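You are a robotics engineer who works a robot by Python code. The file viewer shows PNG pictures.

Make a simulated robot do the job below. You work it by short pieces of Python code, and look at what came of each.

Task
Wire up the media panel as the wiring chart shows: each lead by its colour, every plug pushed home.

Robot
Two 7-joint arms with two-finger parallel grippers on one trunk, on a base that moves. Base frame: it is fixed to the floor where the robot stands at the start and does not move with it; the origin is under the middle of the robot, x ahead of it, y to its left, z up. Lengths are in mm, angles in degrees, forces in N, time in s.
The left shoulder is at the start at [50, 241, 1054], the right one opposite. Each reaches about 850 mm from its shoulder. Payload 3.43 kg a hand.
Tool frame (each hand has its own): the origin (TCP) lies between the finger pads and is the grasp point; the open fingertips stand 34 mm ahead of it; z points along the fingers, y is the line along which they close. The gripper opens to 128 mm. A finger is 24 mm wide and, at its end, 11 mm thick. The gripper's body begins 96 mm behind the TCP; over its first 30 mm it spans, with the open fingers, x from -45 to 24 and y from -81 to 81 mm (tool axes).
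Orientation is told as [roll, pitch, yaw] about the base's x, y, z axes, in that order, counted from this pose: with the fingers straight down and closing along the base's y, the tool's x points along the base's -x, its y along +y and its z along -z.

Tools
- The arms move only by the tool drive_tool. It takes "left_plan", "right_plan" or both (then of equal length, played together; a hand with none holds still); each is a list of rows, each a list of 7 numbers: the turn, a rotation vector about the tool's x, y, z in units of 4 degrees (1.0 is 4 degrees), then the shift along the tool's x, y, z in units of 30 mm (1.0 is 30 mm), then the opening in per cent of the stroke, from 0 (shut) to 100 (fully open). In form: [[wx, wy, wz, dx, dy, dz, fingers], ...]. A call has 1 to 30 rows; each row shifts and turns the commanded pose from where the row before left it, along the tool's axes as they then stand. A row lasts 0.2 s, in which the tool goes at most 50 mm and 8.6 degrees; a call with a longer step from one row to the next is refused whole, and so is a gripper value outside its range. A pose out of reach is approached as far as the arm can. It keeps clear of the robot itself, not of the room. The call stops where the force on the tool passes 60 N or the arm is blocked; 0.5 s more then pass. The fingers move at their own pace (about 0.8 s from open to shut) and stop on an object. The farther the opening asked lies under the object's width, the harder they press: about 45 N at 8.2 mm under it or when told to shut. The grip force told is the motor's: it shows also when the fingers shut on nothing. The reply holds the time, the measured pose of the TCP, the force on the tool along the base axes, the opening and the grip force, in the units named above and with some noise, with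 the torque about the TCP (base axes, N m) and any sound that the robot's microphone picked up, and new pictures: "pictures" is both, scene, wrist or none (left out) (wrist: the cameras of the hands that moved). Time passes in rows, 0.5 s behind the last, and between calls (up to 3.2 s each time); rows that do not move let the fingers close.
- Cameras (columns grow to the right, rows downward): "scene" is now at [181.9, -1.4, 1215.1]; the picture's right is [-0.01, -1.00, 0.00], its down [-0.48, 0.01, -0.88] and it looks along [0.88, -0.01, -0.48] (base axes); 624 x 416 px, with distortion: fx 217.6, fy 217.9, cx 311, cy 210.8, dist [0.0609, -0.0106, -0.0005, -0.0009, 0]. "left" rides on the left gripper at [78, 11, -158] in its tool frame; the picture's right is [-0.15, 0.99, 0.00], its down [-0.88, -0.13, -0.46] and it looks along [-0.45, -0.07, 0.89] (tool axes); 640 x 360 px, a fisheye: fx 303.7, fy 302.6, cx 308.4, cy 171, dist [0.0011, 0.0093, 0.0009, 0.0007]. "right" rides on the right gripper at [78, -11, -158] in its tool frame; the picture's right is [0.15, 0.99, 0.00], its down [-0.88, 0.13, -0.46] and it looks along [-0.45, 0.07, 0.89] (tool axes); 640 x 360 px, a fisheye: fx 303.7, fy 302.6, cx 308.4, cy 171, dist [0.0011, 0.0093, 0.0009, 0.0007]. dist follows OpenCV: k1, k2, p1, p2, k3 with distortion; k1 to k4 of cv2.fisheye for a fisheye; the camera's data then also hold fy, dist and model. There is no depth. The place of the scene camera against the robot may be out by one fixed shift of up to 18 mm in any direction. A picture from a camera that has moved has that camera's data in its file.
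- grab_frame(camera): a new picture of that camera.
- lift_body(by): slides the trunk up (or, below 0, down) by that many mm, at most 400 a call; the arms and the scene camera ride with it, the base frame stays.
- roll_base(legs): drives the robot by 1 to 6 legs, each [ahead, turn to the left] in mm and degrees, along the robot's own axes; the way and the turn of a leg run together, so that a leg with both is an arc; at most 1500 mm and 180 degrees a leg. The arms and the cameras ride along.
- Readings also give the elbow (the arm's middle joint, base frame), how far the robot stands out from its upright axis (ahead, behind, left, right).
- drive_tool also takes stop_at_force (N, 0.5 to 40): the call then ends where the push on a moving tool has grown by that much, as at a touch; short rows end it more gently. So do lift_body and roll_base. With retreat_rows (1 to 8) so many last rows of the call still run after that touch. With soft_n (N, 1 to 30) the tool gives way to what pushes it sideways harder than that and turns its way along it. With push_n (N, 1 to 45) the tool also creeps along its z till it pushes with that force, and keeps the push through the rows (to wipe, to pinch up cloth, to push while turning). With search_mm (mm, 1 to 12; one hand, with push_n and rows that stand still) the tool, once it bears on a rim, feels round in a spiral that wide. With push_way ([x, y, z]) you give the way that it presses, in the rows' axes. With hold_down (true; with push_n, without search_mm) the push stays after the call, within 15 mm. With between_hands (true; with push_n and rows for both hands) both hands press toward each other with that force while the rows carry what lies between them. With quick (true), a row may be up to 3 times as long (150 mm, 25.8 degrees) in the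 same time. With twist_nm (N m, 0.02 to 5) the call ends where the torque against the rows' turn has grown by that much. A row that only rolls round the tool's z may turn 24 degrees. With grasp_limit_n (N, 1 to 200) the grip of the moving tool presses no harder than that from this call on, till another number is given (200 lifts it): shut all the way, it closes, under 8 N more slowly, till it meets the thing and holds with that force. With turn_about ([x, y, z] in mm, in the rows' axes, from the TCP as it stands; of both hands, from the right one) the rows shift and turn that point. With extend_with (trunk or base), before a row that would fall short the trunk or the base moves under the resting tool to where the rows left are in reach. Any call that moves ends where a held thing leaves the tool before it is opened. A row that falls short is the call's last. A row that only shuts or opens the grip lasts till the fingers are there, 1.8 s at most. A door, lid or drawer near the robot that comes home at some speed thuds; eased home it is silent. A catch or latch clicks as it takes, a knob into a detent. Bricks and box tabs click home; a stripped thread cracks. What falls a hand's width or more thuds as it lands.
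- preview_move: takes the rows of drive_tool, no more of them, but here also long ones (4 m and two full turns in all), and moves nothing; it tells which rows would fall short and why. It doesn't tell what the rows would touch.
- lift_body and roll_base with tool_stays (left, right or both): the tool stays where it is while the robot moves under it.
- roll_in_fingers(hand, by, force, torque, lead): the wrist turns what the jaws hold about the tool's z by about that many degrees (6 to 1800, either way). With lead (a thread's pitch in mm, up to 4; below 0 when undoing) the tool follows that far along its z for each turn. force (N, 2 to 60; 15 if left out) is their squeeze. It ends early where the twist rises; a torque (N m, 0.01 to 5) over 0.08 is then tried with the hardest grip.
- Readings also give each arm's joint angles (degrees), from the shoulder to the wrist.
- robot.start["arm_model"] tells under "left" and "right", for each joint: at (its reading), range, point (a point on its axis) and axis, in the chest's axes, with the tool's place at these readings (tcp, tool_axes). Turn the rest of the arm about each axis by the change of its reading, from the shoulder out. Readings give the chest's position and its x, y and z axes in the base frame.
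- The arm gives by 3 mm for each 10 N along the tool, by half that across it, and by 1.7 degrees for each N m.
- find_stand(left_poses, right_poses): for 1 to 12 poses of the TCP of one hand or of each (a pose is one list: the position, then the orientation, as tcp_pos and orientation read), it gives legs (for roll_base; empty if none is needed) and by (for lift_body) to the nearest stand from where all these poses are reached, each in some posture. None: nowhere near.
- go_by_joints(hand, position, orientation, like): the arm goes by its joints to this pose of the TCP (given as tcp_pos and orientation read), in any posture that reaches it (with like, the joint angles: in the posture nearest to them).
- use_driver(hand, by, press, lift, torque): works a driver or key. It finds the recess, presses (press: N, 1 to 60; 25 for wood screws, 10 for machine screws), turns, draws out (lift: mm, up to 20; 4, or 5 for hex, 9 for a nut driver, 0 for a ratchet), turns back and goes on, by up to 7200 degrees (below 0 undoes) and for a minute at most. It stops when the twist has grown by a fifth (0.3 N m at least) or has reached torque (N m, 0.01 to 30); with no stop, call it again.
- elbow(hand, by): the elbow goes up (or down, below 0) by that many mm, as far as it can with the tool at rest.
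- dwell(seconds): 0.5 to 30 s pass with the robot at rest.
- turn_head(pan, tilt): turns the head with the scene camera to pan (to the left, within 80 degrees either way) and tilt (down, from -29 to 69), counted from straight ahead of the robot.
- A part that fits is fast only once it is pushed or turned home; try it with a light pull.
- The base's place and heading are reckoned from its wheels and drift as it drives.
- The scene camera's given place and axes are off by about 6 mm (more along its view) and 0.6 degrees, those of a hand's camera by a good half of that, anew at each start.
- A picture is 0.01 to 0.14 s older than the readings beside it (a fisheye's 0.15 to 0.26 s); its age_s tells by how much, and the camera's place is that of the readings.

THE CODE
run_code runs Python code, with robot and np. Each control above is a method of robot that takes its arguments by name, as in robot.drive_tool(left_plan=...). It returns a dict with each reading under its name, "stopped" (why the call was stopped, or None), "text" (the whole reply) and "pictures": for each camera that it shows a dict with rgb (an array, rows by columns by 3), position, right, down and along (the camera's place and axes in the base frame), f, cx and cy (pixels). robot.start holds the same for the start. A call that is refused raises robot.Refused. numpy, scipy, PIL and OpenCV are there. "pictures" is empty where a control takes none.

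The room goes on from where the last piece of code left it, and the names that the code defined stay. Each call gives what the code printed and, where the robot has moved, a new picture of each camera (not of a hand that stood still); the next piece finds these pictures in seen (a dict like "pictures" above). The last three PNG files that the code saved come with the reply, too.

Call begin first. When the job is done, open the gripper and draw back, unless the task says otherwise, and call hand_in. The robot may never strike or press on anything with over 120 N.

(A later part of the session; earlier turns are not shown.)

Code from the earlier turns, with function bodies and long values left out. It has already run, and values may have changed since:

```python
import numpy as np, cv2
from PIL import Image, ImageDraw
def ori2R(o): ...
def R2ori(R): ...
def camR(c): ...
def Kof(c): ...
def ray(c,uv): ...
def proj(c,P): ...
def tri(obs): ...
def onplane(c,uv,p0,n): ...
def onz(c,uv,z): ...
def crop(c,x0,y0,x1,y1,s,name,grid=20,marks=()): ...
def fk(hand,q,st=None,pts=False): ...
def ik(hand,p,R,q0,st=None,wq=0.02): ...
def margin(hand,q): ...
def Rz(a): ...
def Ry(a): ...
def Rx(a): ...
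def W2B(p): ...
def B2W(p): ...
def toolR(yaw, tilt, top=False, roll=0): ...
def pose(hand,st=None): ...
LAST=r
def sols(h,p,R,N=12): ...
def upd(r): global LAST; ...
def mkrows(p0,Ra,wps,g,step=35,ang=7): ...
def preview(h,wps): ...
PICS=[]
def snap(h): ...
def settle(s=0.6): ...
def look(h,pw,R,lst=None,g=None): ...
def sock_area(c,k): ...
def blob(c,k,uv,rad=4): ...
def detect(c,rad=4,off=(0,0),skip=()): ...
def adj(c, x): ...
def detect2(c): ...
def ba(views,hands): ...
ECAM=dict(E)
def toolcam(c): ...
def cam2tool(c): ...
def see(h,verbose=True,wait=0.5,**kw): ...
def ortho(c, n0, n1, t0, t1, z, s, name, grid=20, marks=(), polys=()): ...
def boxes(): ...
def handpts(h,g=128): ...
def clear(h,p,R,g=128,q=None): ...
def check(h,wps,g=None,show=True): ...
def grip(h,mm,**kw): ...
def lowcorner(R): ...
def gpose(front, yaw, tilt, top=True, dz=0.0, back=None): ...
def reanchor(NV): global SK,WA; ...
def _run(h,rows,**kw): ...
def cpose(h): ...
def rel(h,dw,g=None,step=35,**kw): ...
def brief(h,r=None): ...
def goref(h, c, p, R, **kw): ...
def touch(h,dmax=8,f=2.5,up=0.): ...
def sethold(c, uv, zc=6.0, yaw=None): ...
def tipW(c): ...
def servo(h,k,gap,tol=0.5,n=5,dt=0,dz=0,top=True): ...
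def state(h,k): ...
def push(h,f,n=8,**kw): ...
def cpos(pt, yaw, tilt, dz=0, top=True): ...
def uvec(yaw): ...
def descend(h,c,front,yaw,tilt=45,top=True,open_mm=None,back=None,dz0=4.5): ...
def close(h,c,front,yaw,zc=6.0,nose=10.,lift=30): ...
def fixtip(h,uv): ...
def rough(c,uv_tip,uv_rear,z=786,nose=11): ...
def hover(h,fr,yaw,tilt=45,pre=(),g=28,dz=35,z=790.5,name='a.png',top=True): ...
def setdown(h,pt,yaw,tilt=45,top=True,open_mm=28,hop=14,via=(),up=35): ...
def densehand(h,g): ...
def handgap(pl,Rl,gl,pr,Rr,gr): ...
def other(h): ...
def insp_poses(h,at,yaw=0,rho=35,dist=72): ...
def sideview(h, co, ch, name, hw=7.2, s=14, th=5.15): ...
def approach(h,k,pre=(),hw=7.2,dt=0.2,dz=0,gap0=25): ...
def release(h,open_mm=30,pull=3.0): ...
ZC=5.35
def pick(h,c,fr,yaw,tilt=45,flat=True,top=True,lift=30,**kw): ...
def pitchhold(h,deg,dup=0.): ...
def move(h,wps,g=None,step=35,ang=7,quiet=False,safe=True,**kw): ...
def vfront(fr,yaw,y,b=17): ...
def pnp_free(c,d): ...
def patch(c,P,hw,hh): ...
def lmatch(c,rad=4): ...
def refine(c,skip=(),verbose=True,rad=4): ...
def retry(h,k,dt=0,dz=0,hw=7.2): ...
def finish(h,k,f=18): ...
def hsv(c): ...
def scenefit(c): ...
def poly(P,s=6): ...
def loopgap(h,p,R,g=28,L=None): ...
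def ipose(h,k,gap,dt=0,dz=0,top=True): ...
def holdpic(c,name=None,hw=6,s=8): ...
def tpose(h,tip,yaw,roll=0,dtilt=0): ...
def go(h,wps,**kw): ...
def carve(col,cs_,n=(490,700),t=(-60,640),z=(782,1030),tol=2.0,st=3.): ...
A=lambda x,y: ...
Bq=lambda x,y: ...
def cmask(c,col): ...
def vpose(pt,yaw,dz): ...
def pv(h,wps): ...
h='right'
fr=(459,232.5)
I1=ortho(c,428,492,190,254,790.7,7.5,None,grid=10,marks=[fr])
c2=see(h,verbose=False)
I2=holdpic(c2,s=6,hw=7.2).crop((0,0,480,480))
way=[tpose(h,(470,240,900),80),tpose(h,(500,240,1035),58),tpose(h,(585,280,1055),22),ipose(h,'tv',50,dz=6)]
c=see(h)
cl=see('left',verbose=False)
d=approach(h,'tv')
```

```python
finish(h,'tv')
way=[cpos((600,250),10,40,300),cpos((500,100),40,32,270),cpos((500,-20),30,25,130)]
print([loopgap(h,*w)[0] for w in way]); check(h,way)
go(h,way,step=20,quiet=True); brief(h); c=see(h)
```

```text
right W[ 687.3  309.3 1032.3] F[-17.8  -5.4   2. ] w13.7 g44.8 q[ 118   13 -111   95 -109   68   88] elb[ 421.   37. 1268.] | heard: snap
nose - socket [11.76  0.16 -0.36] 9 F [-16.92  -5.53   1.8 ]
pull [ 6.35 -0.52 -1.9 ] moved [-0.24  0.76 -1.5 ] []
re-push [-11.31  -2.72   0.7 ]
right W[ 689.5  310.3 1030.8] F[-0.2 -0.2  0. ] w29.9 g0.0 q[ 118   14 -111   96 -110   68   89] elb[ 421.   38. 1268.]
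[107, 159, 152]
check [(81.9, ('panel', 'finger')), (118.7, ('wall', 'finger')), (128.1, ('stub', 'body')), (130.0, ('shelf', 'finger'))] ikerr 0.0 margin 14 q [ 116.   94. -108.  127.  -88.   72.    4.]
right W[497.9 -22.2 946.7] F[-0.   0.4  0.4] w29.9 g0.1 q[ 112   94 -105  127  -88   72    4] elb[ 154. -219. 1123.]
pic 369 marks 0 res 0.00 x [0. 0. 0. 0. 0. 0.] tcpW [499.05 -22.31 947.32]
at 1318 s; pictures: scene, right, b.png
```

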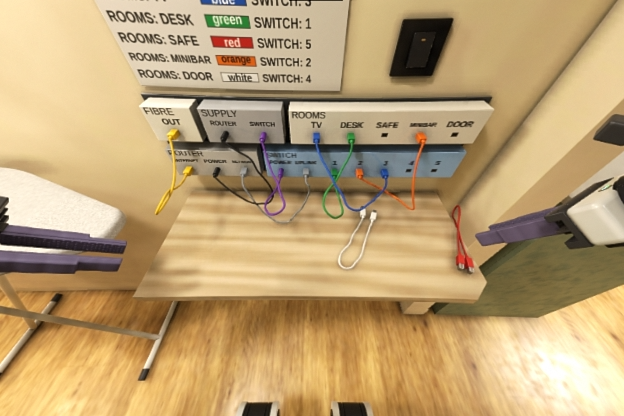

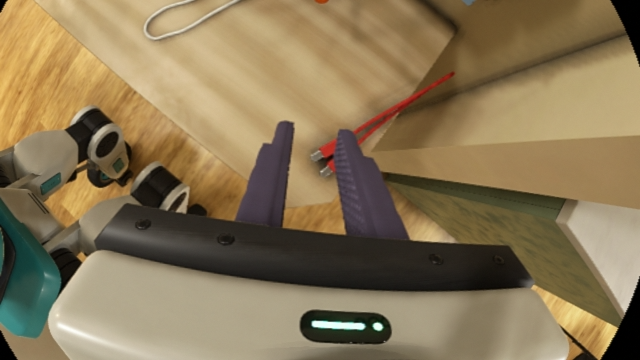

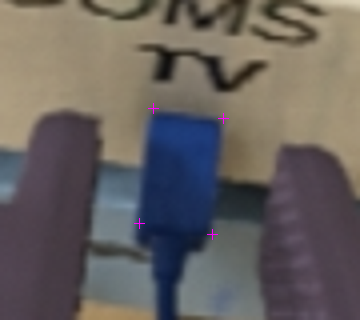

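```python
m=(525,-48.5)
way=[vpose((500,-30),80,100),vpose((505,-42),150,60),vpose(m,160,25)]
print([loopgap(h,*w,g=50)[0] for w in way]); check(h,way,g=40)
go(h,way,g=46/1.28,step=20,quiet=True); brief(h); c=see(h)
ortho(c,490,570,-90,-10,794,8,'a.png',grid=10,marks=[m])
```

```text
[134, 106, 86]
check [(25.0, ('shelf', 'finger')), (95.4, ('stub', 'body')), (101.6, ('stub', 'wrist')), (111.6, ('stub', 'arm'))] ikerr 0.0 margin 22 q [ 100.   70. -112.  105.  -90.   77. -126.]
right W[523.4 -48.1 837.1] F[-0.2 -0.1 -0.6] w45.9 g0.1 q[ 106   70 -120  105  -88   75 -126] elb[ 272. -192. 1149.]
pic 370 marks 0 res 0.00 x [0. 0. 0. 0. 0. 0.] tcpW [523.19 -47.82 838.7 ]
at 1323 s; pictures: scene, right, a.png
```

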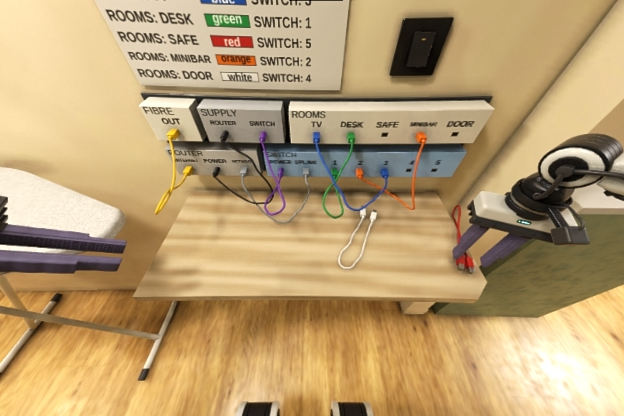

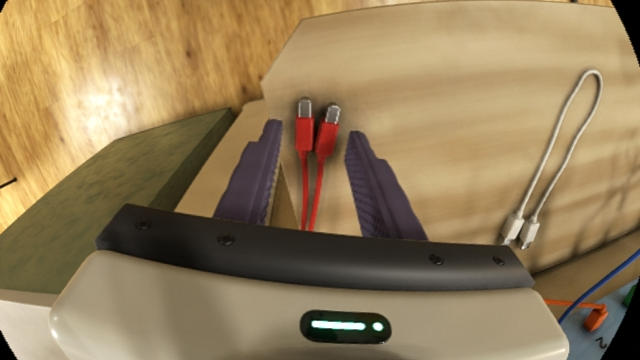

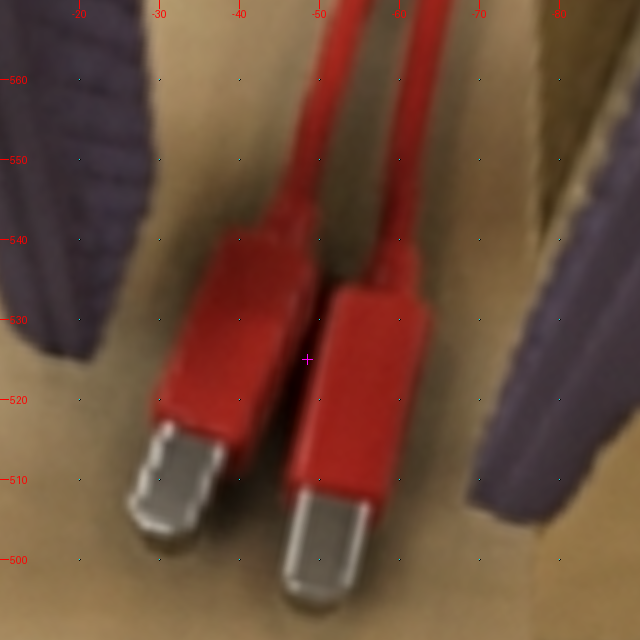

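```python
rel(h,(1.3,0.5,-18),step=6); touch(h,dmax=11); rel(h,(0,0,1.5))
grip(h,15,grasp_limit_n=20); brief(h)
c=see(h,verbose=False); I1=crop(c,250,70,390,200,4,None,grid=0)
way=[vpose((515,-40),160,50),vpose((490,40),140,60),vpose((480,130),105,55),vpose((485,160),90,40)]
print([loopgap(h,*w,g=24)[0] for w in way]); go(h,way,step=10,ang=5,quiet=True); brief(h)
c=see(h,verbose=False); I2=crop(c,250,70,390,200,4,None,grid=0)
Image.fromarray(np.hstack([I1,I2])).save('a.png')
cs=adj(snap('scene'),ECAM['scene']); crop(cs,330,190,500,310,6,'b.png',grid=10)
```

```text
touch True corner [538.29 -52.71 779.58] F [ 0.54 -0.04 -0.3 ]
right W[525.9 -47.4 815.7] F[ 0.9  0.3 -0.1] w25.2 g16.7 q[ 103   68 -120  104  -90   71 -126] elb[ 280. -192. 1146.]
[93, 83, 87, 72]
right W[485.8 161.  854.3] F[ 0.8  0.6 -0.2] w25.2 g17.2 q[ 105   43 -114  119  -87   73  -17] elb[ 381. -108. 1179.]
at 1341 s; pictures: scene, right, a.png, b.png
```

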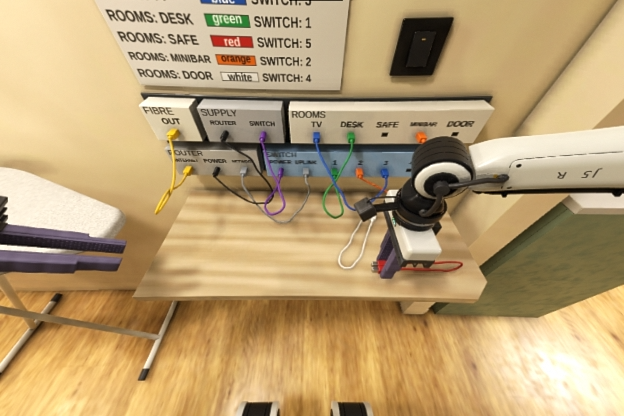

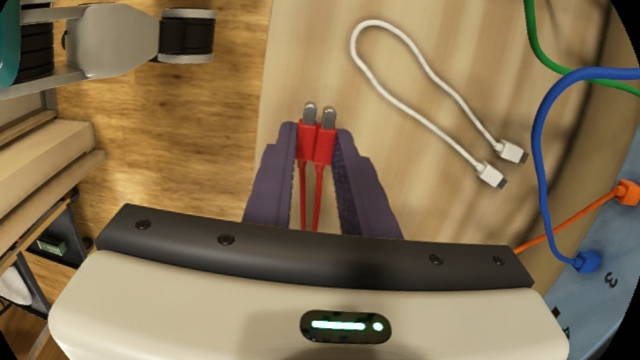

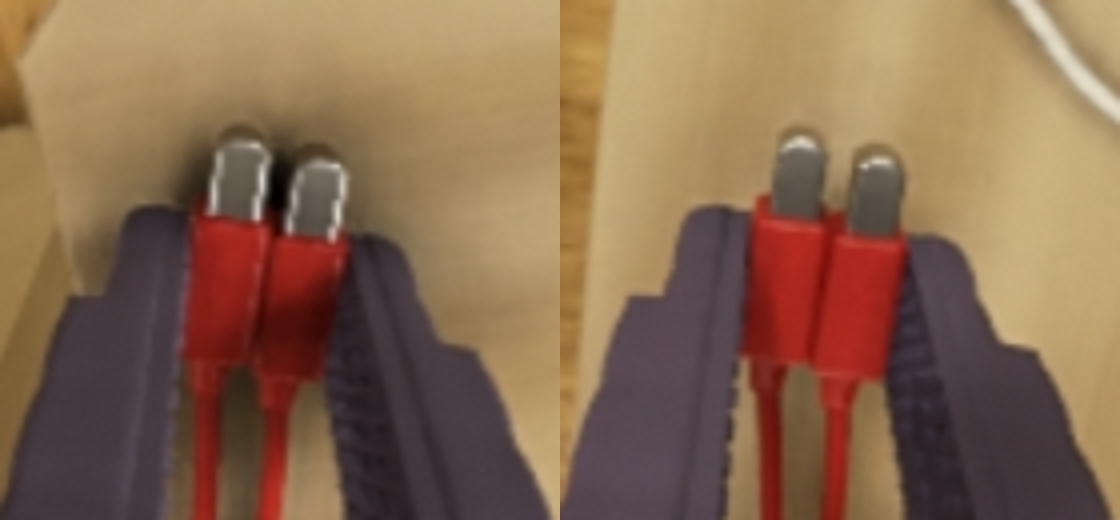

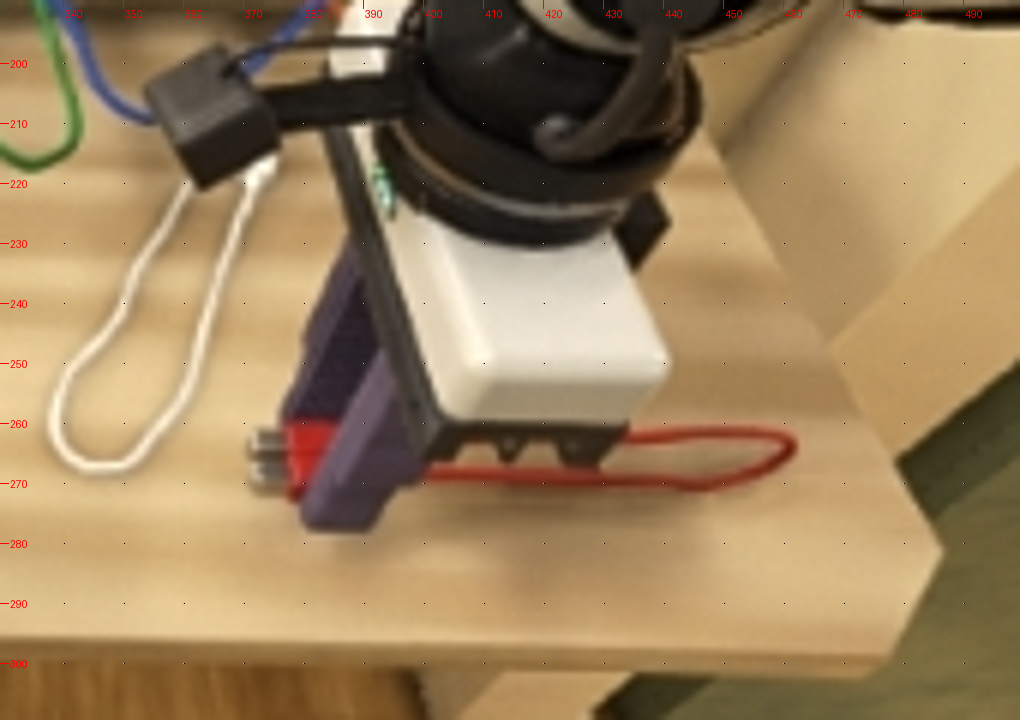

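```python
go(h,[vpose((468,165),90,34),vpose((480,165),90,14),vpose((492,165),90,5)],step=5,quiet=True); touch(h,dmax=8)
cs=adj(snap('scene'),ECAM['scene']); I1=crop(cs,350,230,490,300,7,None,grid=0)
grip(h,56,grasp_limit_n=200); rel(h,(0,-25,30),step=8); c=see(h,verbose=False)
cs=adj(snap('scene'),ECAM['scene']); I2=crop(cs,350,230,490,300,7,None,grid=0)
Image.fromarray(np.vstack([I1,I2])).save('b.png')
ortho(c,450,540,90,210,792,7,'a.png',grid=10)
```

```text
touch True corner [491.47 151.01 781.48] F [ 1.62  0.19 -0.4 ]
at 1350 s; pictures: scene, right, b.png, a.png
```

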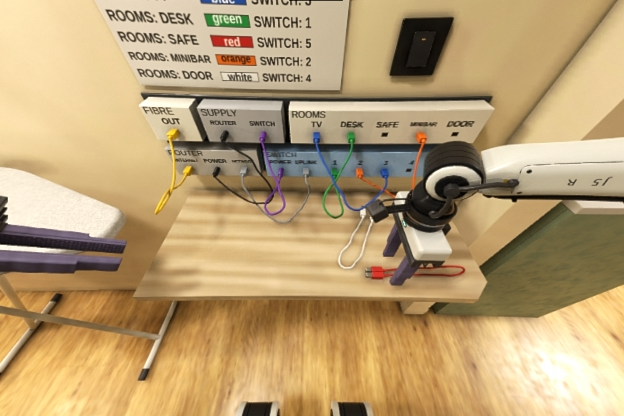

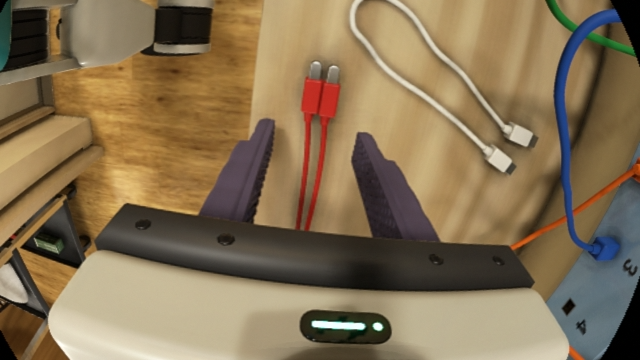

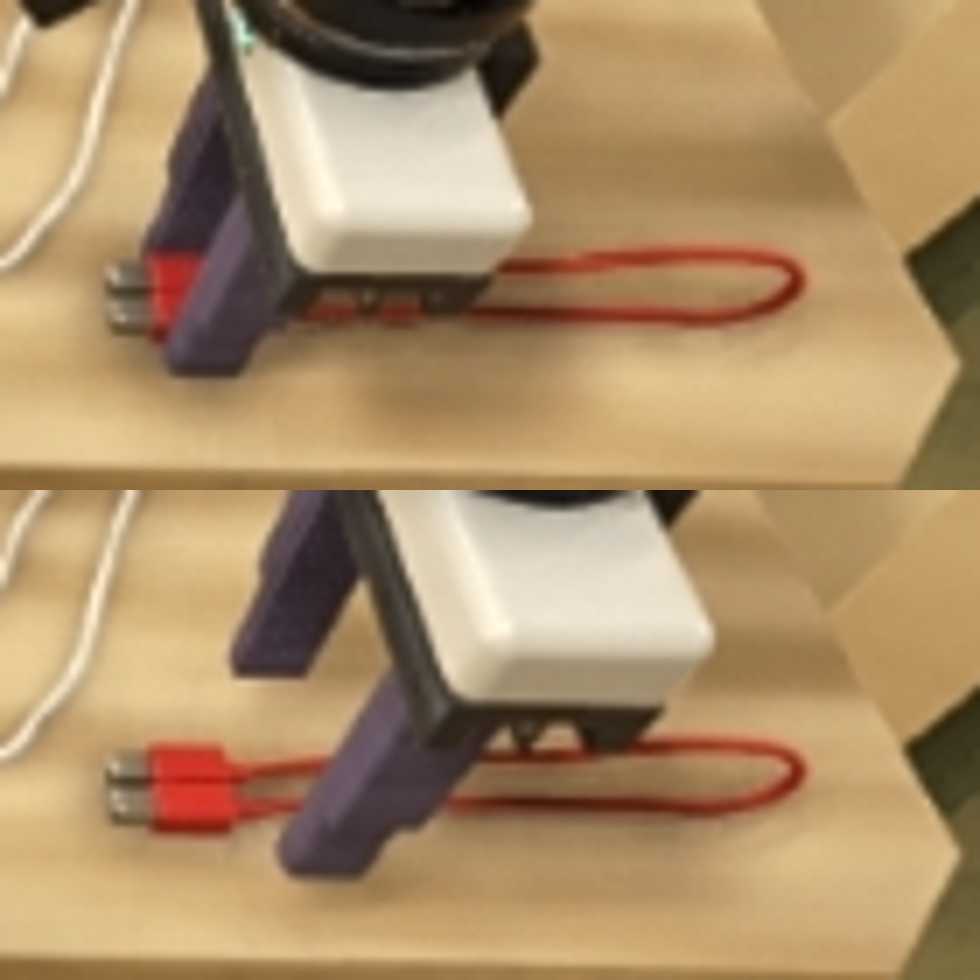

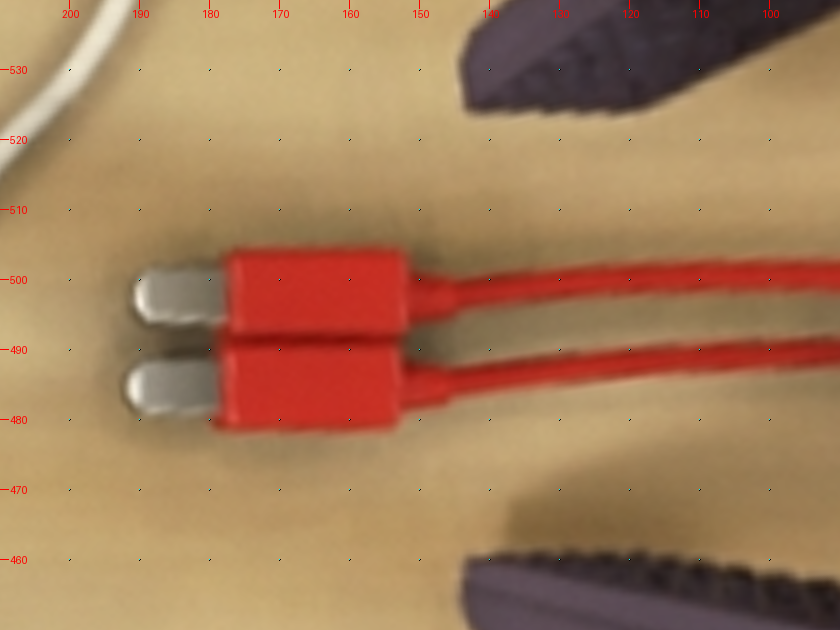

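```python
go(h,[cpos((495,20),90,20,70)],g=40/1.28,step=15,quiet=True); c=see(h); cs=adj(snap('scene'),ECAM['scene']); cl=see('left',verbose=False)
I1=ortho(c,450,540,-50,200,790,4.4,None,grid=20); I2=ortho(cs,450,540,-50,200,790,4.4,None,grid=20)
Image.fromarray(np.vstack([I1,I2])).save('a.png')
P=carve('red',[cs,c],n=(470,530),t=(-40,140),z=(780,830),tol=0.8,st=1.5)
for t in range(-30,140,15):
    Q=P[(P[:,1]>=t)&(P[:,1]<t+3)]
    if len(Q): print(t,len(Q),Q.min(0),Q.max(0))
```

```text
pic 377 marks 5 res 0.24 x [ 0.08  1.25  0.23 -0.01  0.02  0.14] tcpW [495.57  19.95 887.66]
at 1354 s; pictures: scene, right, a.png
```

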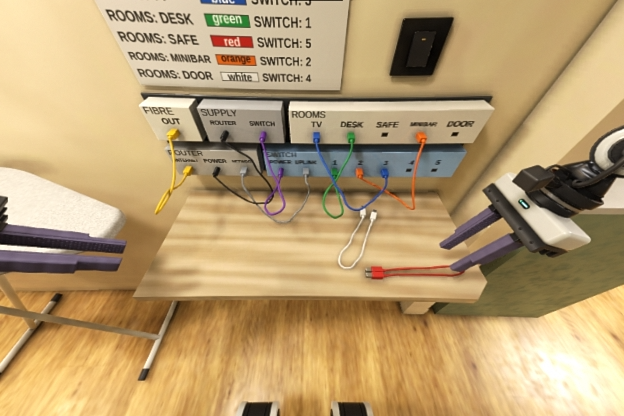

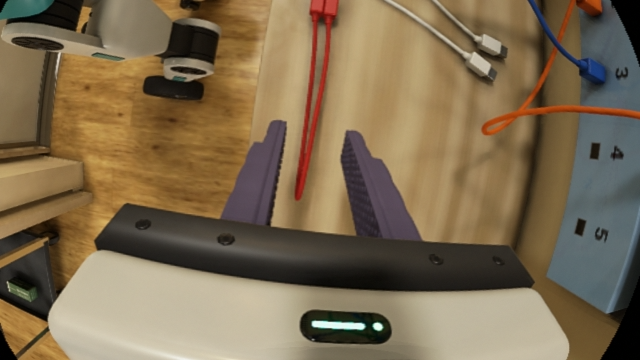

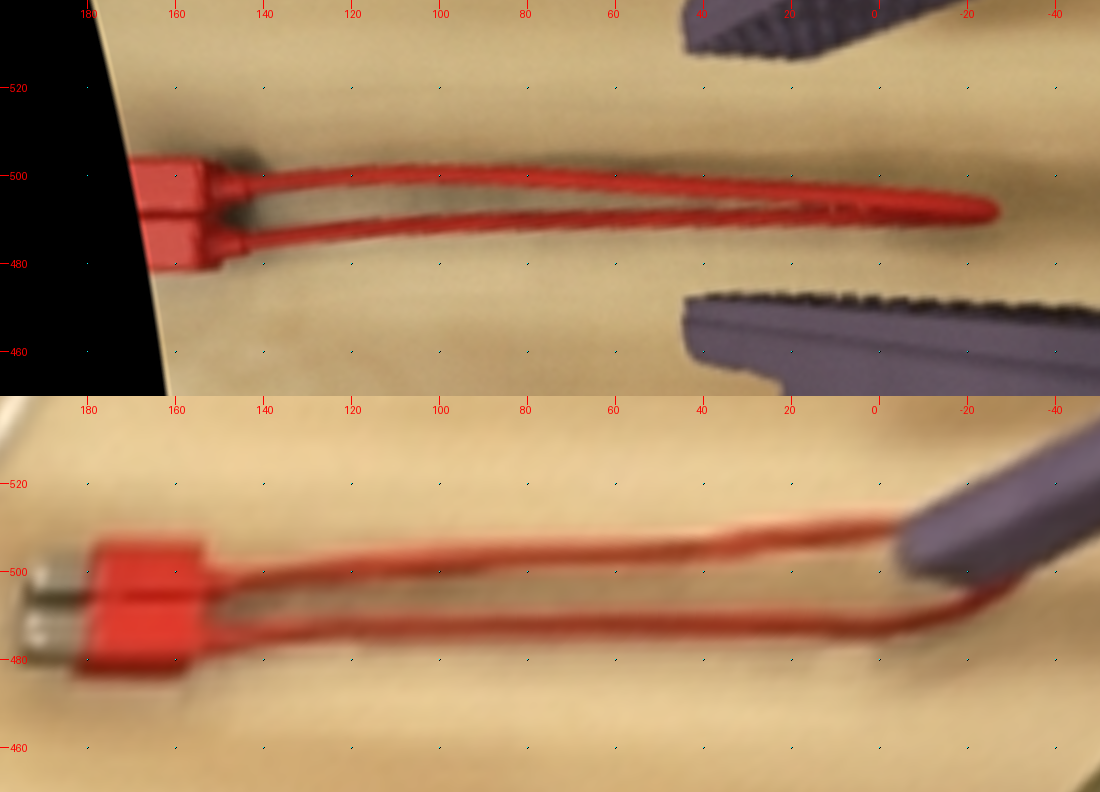

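```python
grip(h,0)
go(h,[vpose((491,-3),90,42)],step=12,quiet=True)
cs=adj(snap('scene'),ECAM['scene']); I1=crop(cs,350,240,490,295,7,None,grid=0)
way=[vpose((492,-3),90,27),vpose((499,-3),90,23),vpose((507,-3),90,17),vpose((514,-3),90,10),vpose((519,-3),90,5.5)]
r=move(h,way,step=2.5,quiet=True,stop_at_force=5); brief(h); settle(1)
cs=adj(snap('scene'),ECAM['scene']); I2=crop(cs,350,240,490,295,7,None,grid=0)
rel(h,(0,0,40),step=5); settle(1)
cs=adj(snap('scene'),ECAM['scene']); I3=crop(cs,350,240,490,295,7,None,grid=0)
Image.fromarray(np.vstack([I1,I2,I3])).save('a.png')
```

```text
right W[516.2  -0.5 819.5] F[ 0.3  0.1 -0.6] w0.2 g34.6 q[ 101   65 -116  110  -91   73  -47] elb[ 293. -184. 1145.]
at 1365 s; pictures: scene, right, a.png
```

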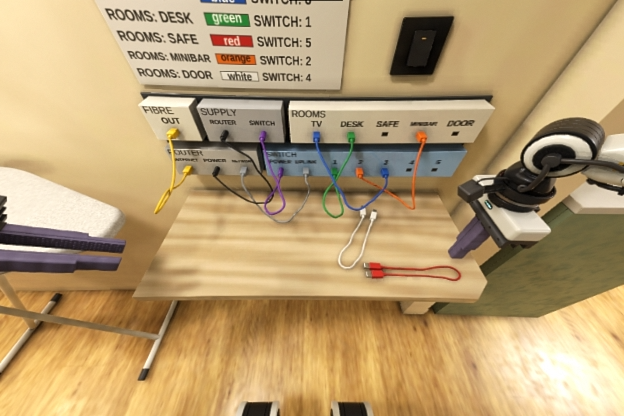

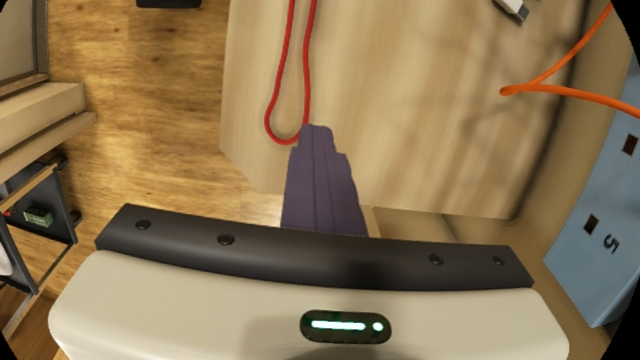

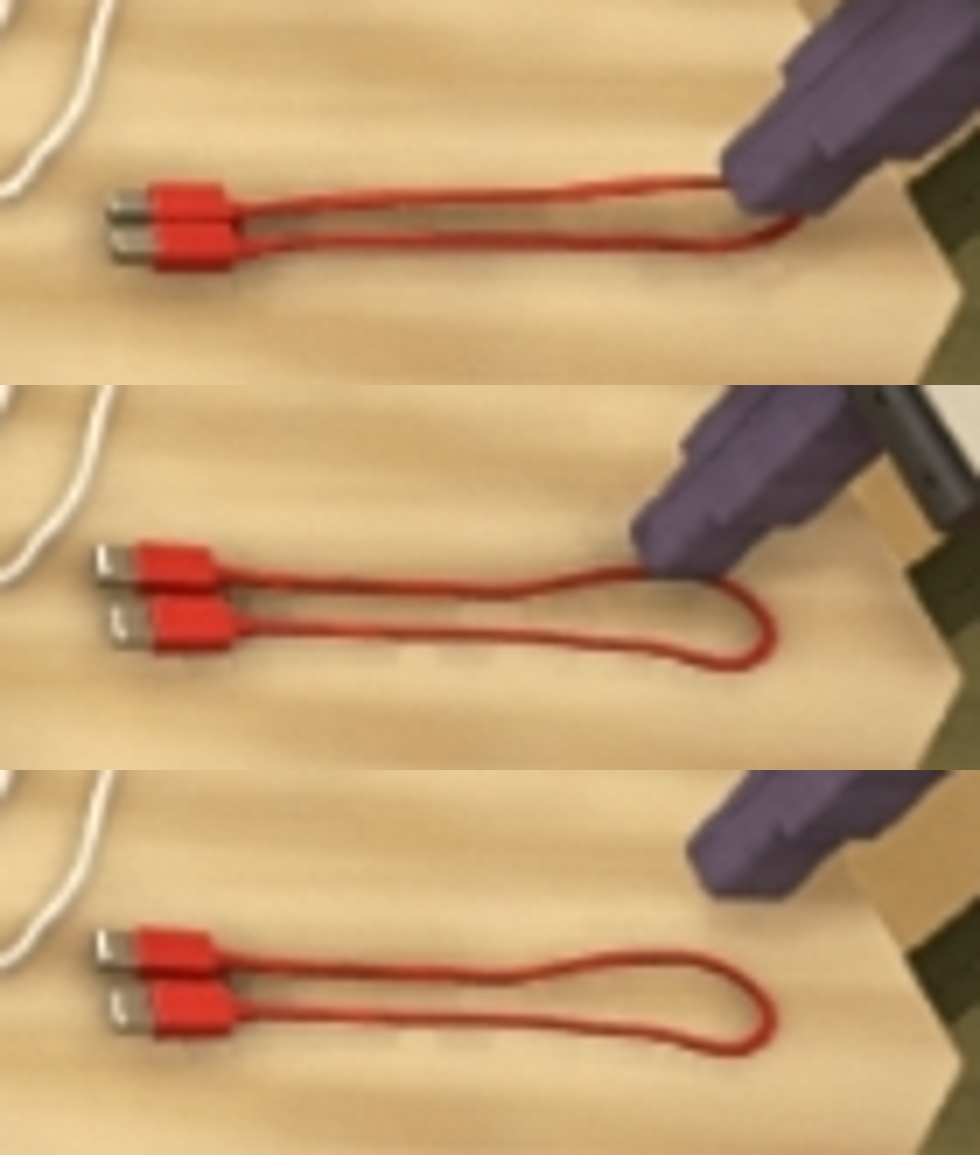

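```python
go(h,[cpos((490,115),90,40,25)],g=11/1.28,step=15,quiet=True); c=see(h)
ortho(c,450,540,90,220,790.7,8,'a.png',grid=10)
```

```text
pic 383 marks 0 res 0.00 x [0. 0. 0. 0. 0. 0.] tcpW [491.5  102.22 838.41]
at 1367 s; pictures: scene, right, a.png
```

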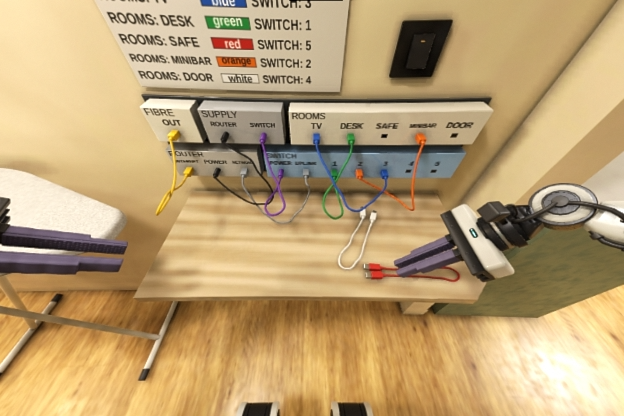

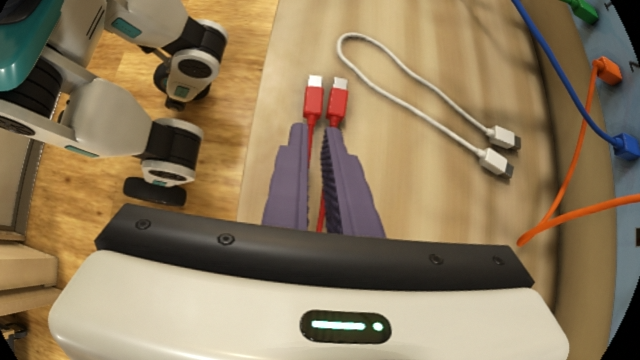

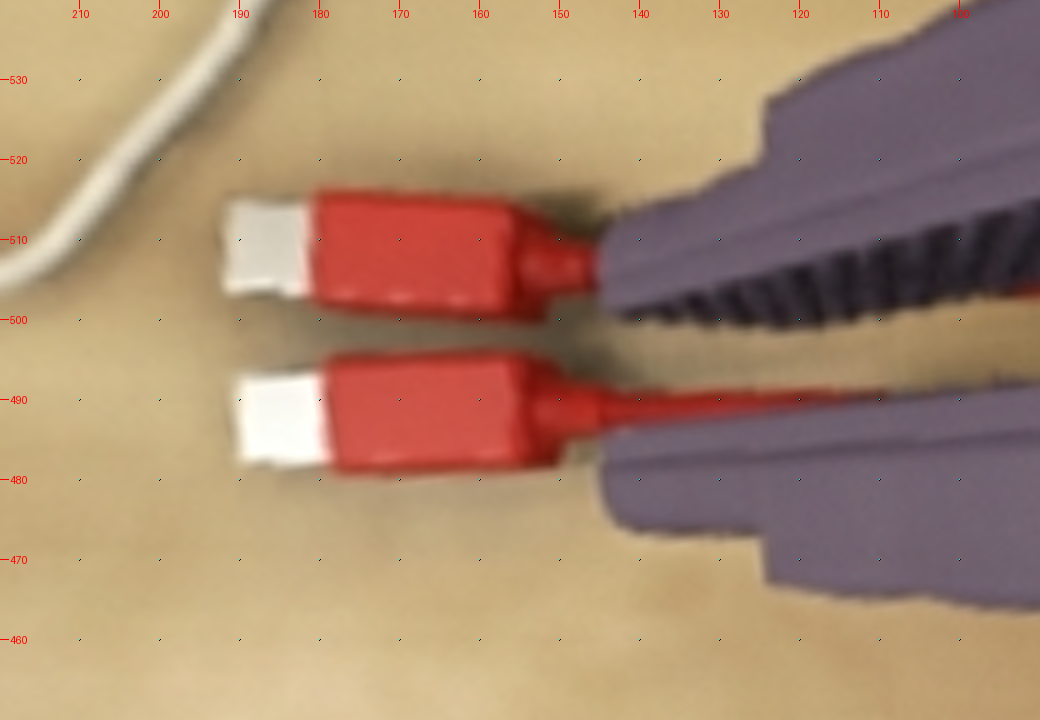

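```python
off=B2W(c['tcp']-c['tcp2']); grip(h,8)
go(h,[cpos((488.3+off[0],128),90,40,13)],step=8,quiet=True); c=see(h,verbose=False); cw=B2W(c['tcp2']+lowcorner(c['R2'])); print(cw)
rel(h,(488.3-cw[0],0,-7),step=4); touch(h,dmax=10); grip(h,0); brief(h)
if LAST[h+'_gripper_width']<4.5:
    go(h,[cpos((488,128),90,40,3),cpos((467,128),96,40,3)],step=4,ang=3,quiet=True); rel(h,(0,0,-1.5))
grip(h,9); rel(h,(0,-5,22),step=8); c=see(h,verbose=False)
ortho(c,440,540,90,220,790.7,7,'a.png',grid=10)
```

```text
[485.71 128.38 793.05]
touch True corner [488.56 128.51 782.34] F [-0.6   0.23  1.4 ]
right W[488.3 115.8 816.1] F[0.2 1.  1.2] w2.9 g44.8 q[  84   72 -108  110  -59   48  -73] elb[ 265. -199. 1112.]
at 1377 s; pictures: scene, right, a.png
```

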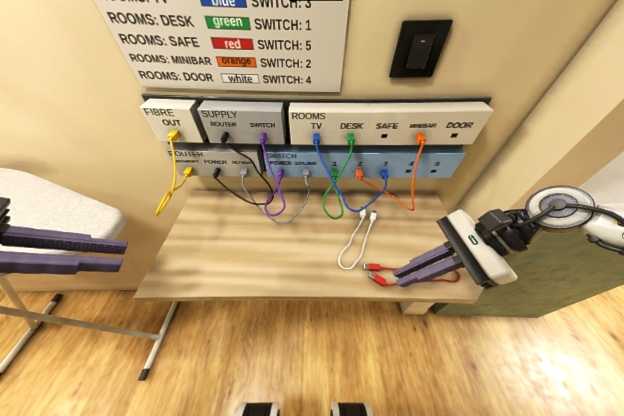

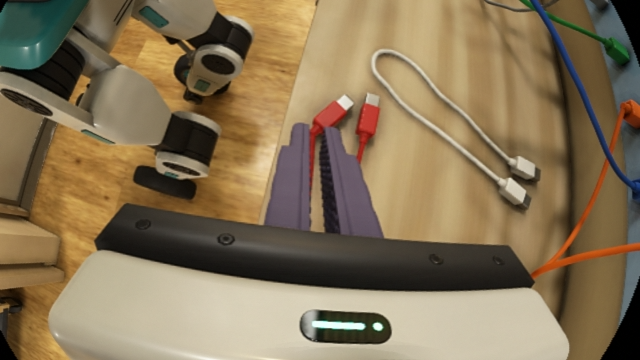

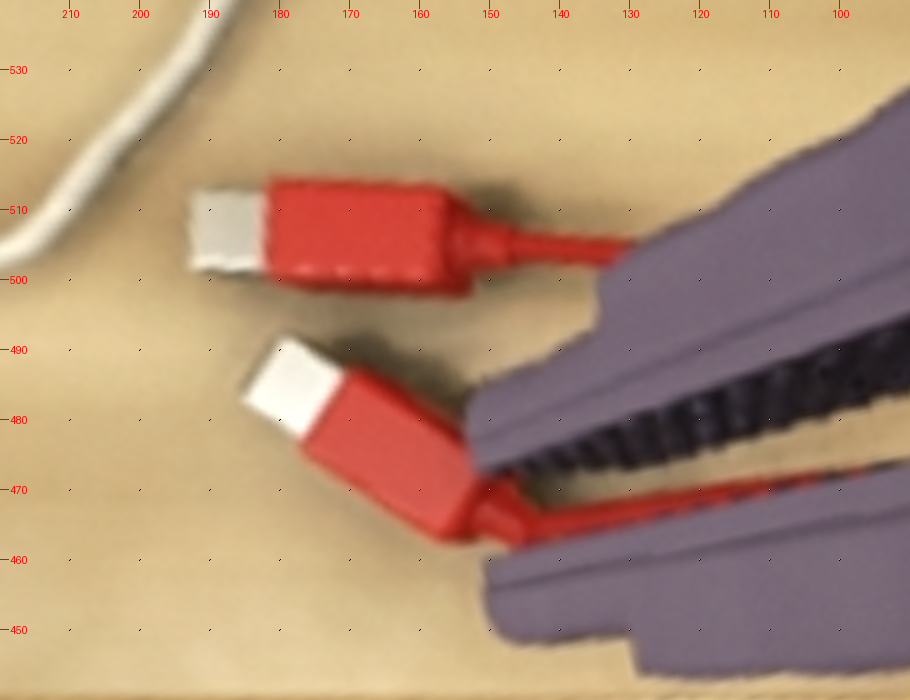

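```python
fr=(482,173.8); py=56; vf=vfront(fr,py,64,b=14)
grip(h,22); go(h,[gpose(vf,64,42,True,22,back=23)],step=10,quiet=True); c=see(h,verbose=False)
c=descend(h,c,vf,64,42,back=23)
I1=ortho(c,450,514,135,199,790.7,7.5,None,grid=10,marks=[fr])
c2=close(h,c,vf,64,zc=ZC,nose=12,lift=8)
go(h,[cpos((460,175),88,42,8),cpos((460,190),88,42,4)],step=6,ang=4,quiet=True); touch(h,dmax=8)
c=see(h,verbose=False); I2=ortho(c,435,531,140,236,790.7,5,None,grid=10)
Image.fromarray(np.hstack([I1,I2])).save('a.png')
```

```text
touch True corner [469.61 154.47 779.98] F [ 0.1  -1.33 -0.1 ]
corner [470.06 152.66 780.98] front ahead 24.4 left 0.5 0
right W[464.  139.9 814.1] F[ 0.3 -0.5  0.5] w13.7 g45.0 q[  80   81 -112  130  -98   26  -21] elb[ 215. -209. 1109.]
width 14.0 F [ 0.86  0.27 -0.6 ]
touch True corner [460.16 190.51 781.5 ] F [-0.08  0.92  0.4 ]
at 1391 s; pictures: scene, right, a.png
```

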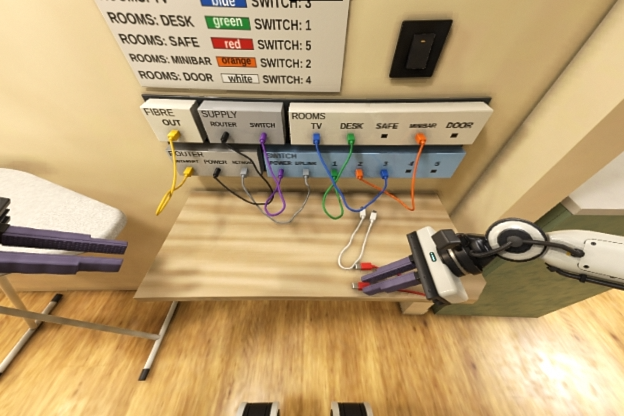

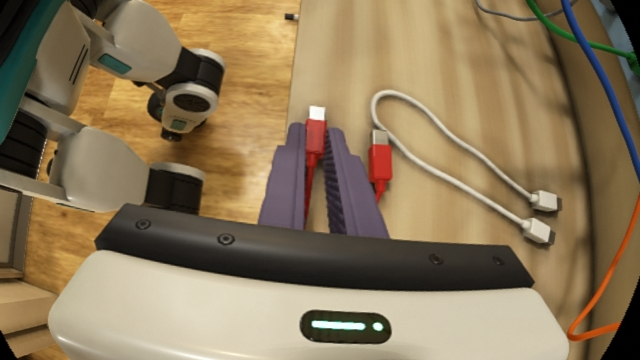

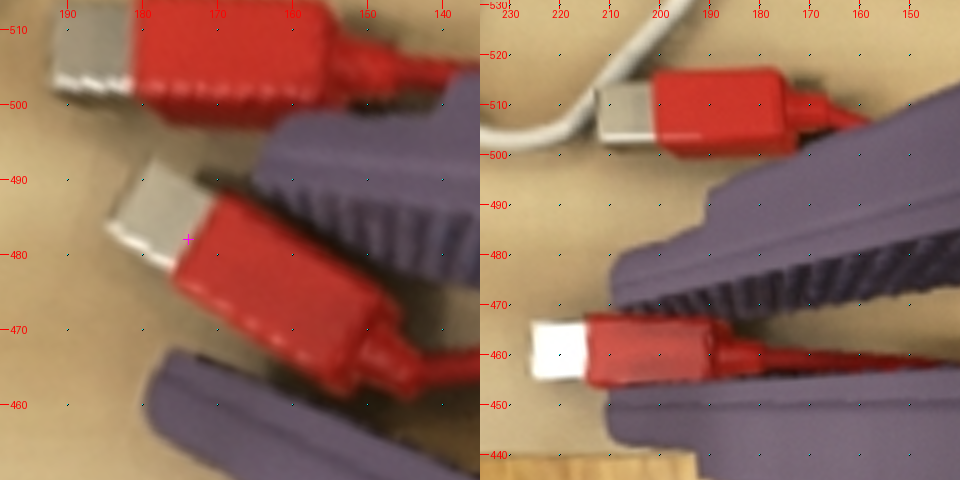

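```python
cs=adj(snap('scene'),ECAM['scene']); cr=adj(PICS[377],ECAM['right']) if False else PICS[377]['ref']
h='left'; way=[cpos((440,470),-88,52,90),cpos((452,300),-90,58,40),cpos((461,228),-92,58,16)]
print([round(handgap(*w,22,*pose('right'),14)) for w in way]); grip(h,22)
go(h,way[:1],step=20,quiet=True); cl0=see(h)
for col,tt in (('blue',(100,330)),('green',(200,330))):
    P=carve(col,[cs,cl0],n=(520,690),t=tt,z=(840,1020),tol=1.0,st=2.5); print(col,len(P))
    if col=='blue':
        for t in range(110,320,25):
            Q=P[(P[:,1]>=t)&(P[:,1]<t+6)]
            if len(Q): print(t,len(Q),Q.min(0),Q.max(0))
    else:
        Q=P[P[:,0]<P[:,0].min()+15]; print(Q.min(0),Q.max(0))
go(h,way[1:],step=12,quiet=True); brief(h); c=see(h); cw=B2W(c['tcp2']+lowcorner(c['R2'])); print(cw)
ortho(c,430,490,180,250,790.7,10,'a.png',grid=10,marks=[cw])
```

```text
[263, 89, 18]
pic 392 marks 1 res 0.03 x [-0.37 -0.42 -0.73  0.08 -0.1   0.02] tcpW [437.99 489.28 898.02]
blue 0
green 176
[577.5 292.5 917.5] [590.  295.  922.5]
left W[459.6 251.  825.7] F[-0.3  0.3  0.2] w21.7 g0.0 q[  85   30 -118  110  -57    8  -53] elb[ 425.  717. 1089.]
pic 393 marks 1 res 0.03 x [-0.34 -0.36 -0.74  0.06 -0.09  0.02] tcpW [461.6  252.   825.48]
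[460.82 229.44 797.36]
at 1399 s; pictures: scene, left, a.png
```

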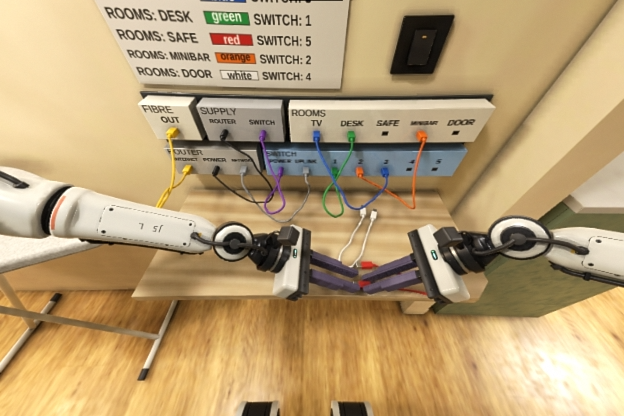

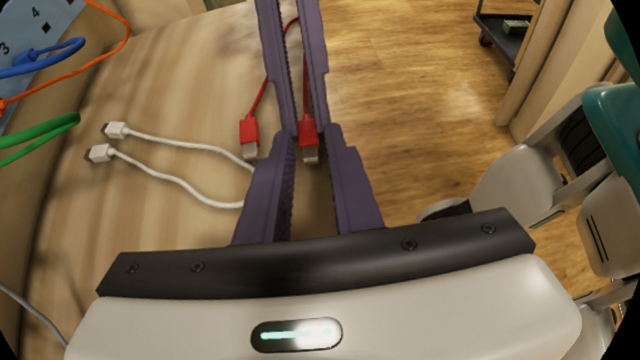

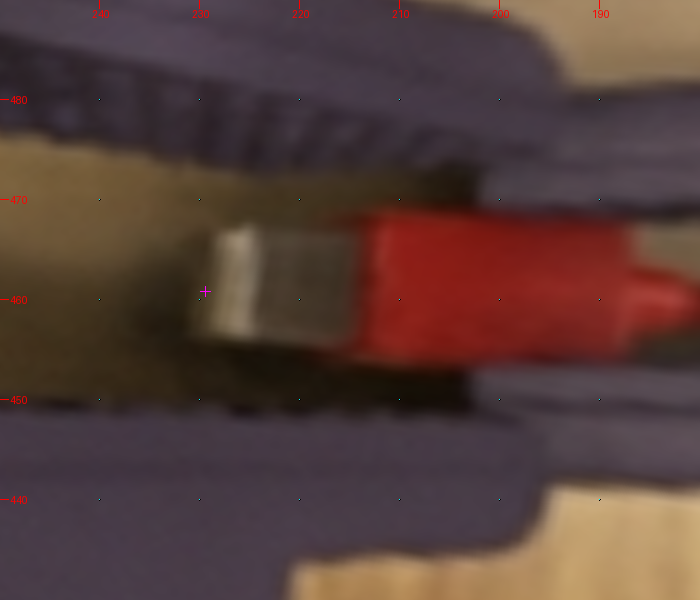

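```python
rel(h,(461.3-cw[0],222.6-cw[1],-11),step=4); touch(h,dmax=10); c=see(h,verbose=False); cw=B2W(c['tcp2']+lowcorner(c['R2'])); print(cw)
I1=ortho(c,430,490,180,250,790.7,8,None,grid=10,marks=[cw])
rel(h,(0,0,0.4)); grip(h,0,grasp_limit_n=28); brief(h)
h='right'; grip(h,26,grasp_limit_n=200); rel(h,(0,-15,22),step=8)
fr=(510,201); w=gpose(fr,88,44,True,22)
print(round(handgap(*pose('left'),11,*w,26)),round(handgap(*pose('left'),11,*gpose(fr,88,44,True,0),26)))
go(h,[w],step=10,quiet=True); c=see(h)
I2=ortho(c,445,540,160,250,790.7,480/95,None,grid=10,marks=[fr]); Image.fromarray(np.hstack([np.array(I1)[:479],np.array(I2)[:479]])).save('a.png')
```

```text
touch True corner [460.46 223.52 780.48] F [-0.67 -0.21  0.2 ]
[460.82 223.94 779.41]
left W[461.6 245.9 808.6] F[ 0.   0.6 -0.2] w10.8 g23.6 q[  82   29 -117  107  -58    8  -54] elb[ 426.  707. 1074.]
23 15
pic 395 marks 0 res 0.00 x [0. 0. 0. 0. 0. 0.] tcpW [509.3  167.33 835.88]
at 1410 s; pictures: scene, right, left, a.png
```

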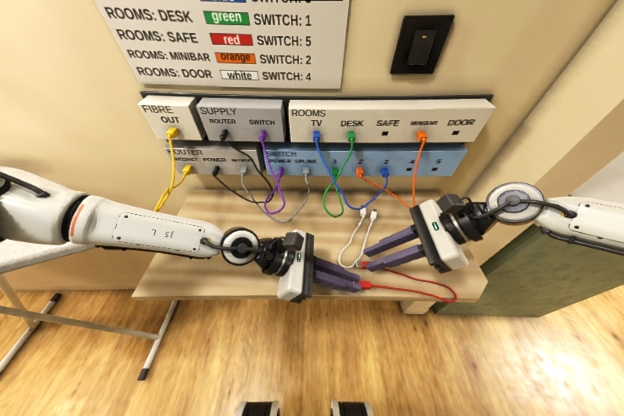

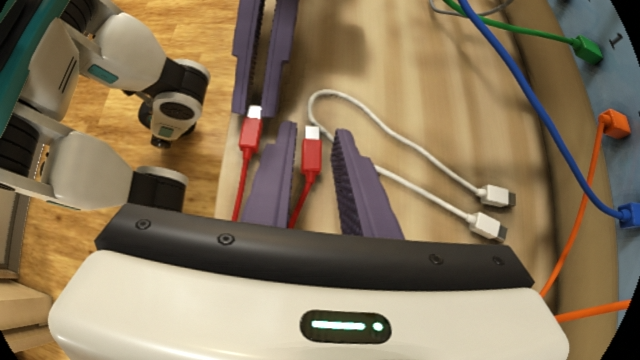

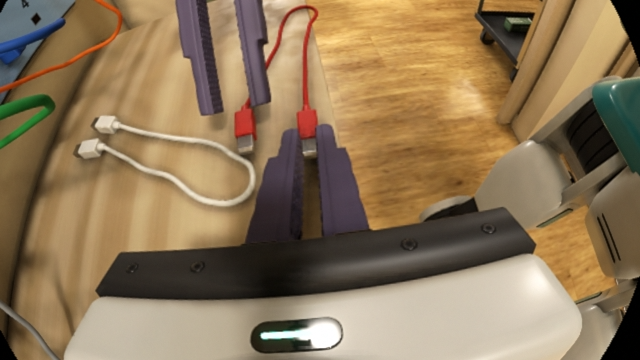

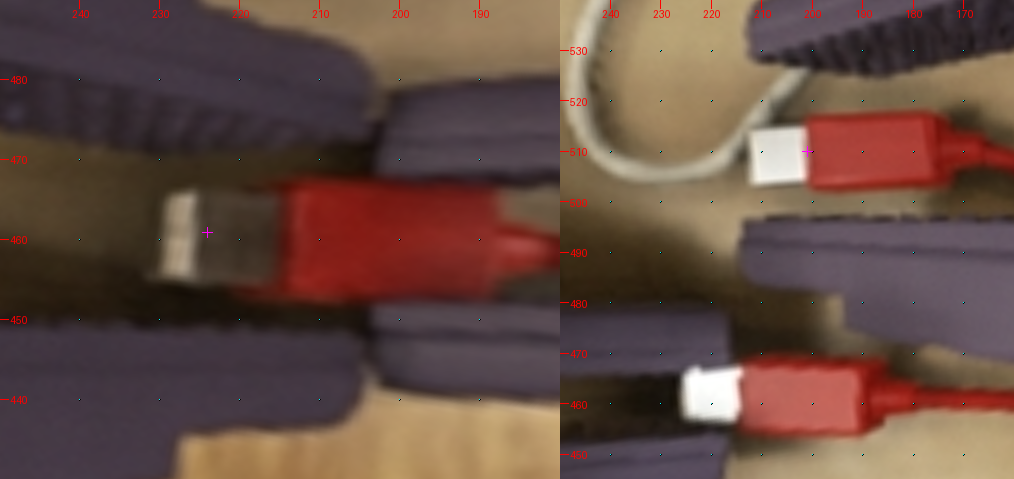

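```python
c2=pick(h,c,(509.6,201),90,44,lift=25,back=21)
```

```text
touch True corner [508.55 178.46 780.26] F [-0.7  -0.43  2.3 ]
corner [508.86 178.37 780.61] front ahead 22.6 left -0.7 0
right W[508.5 163.4 813. ] F[-0.1  0.3 -0.3] w13.6 g44.9 q[  78   65 -101  107  -58   45  -71] elb[ 295. -181. 1091.]
width 13.6 F [0.26 0.19 0.1 ]
at 1416 s; pictures: scene, right, a.png
```

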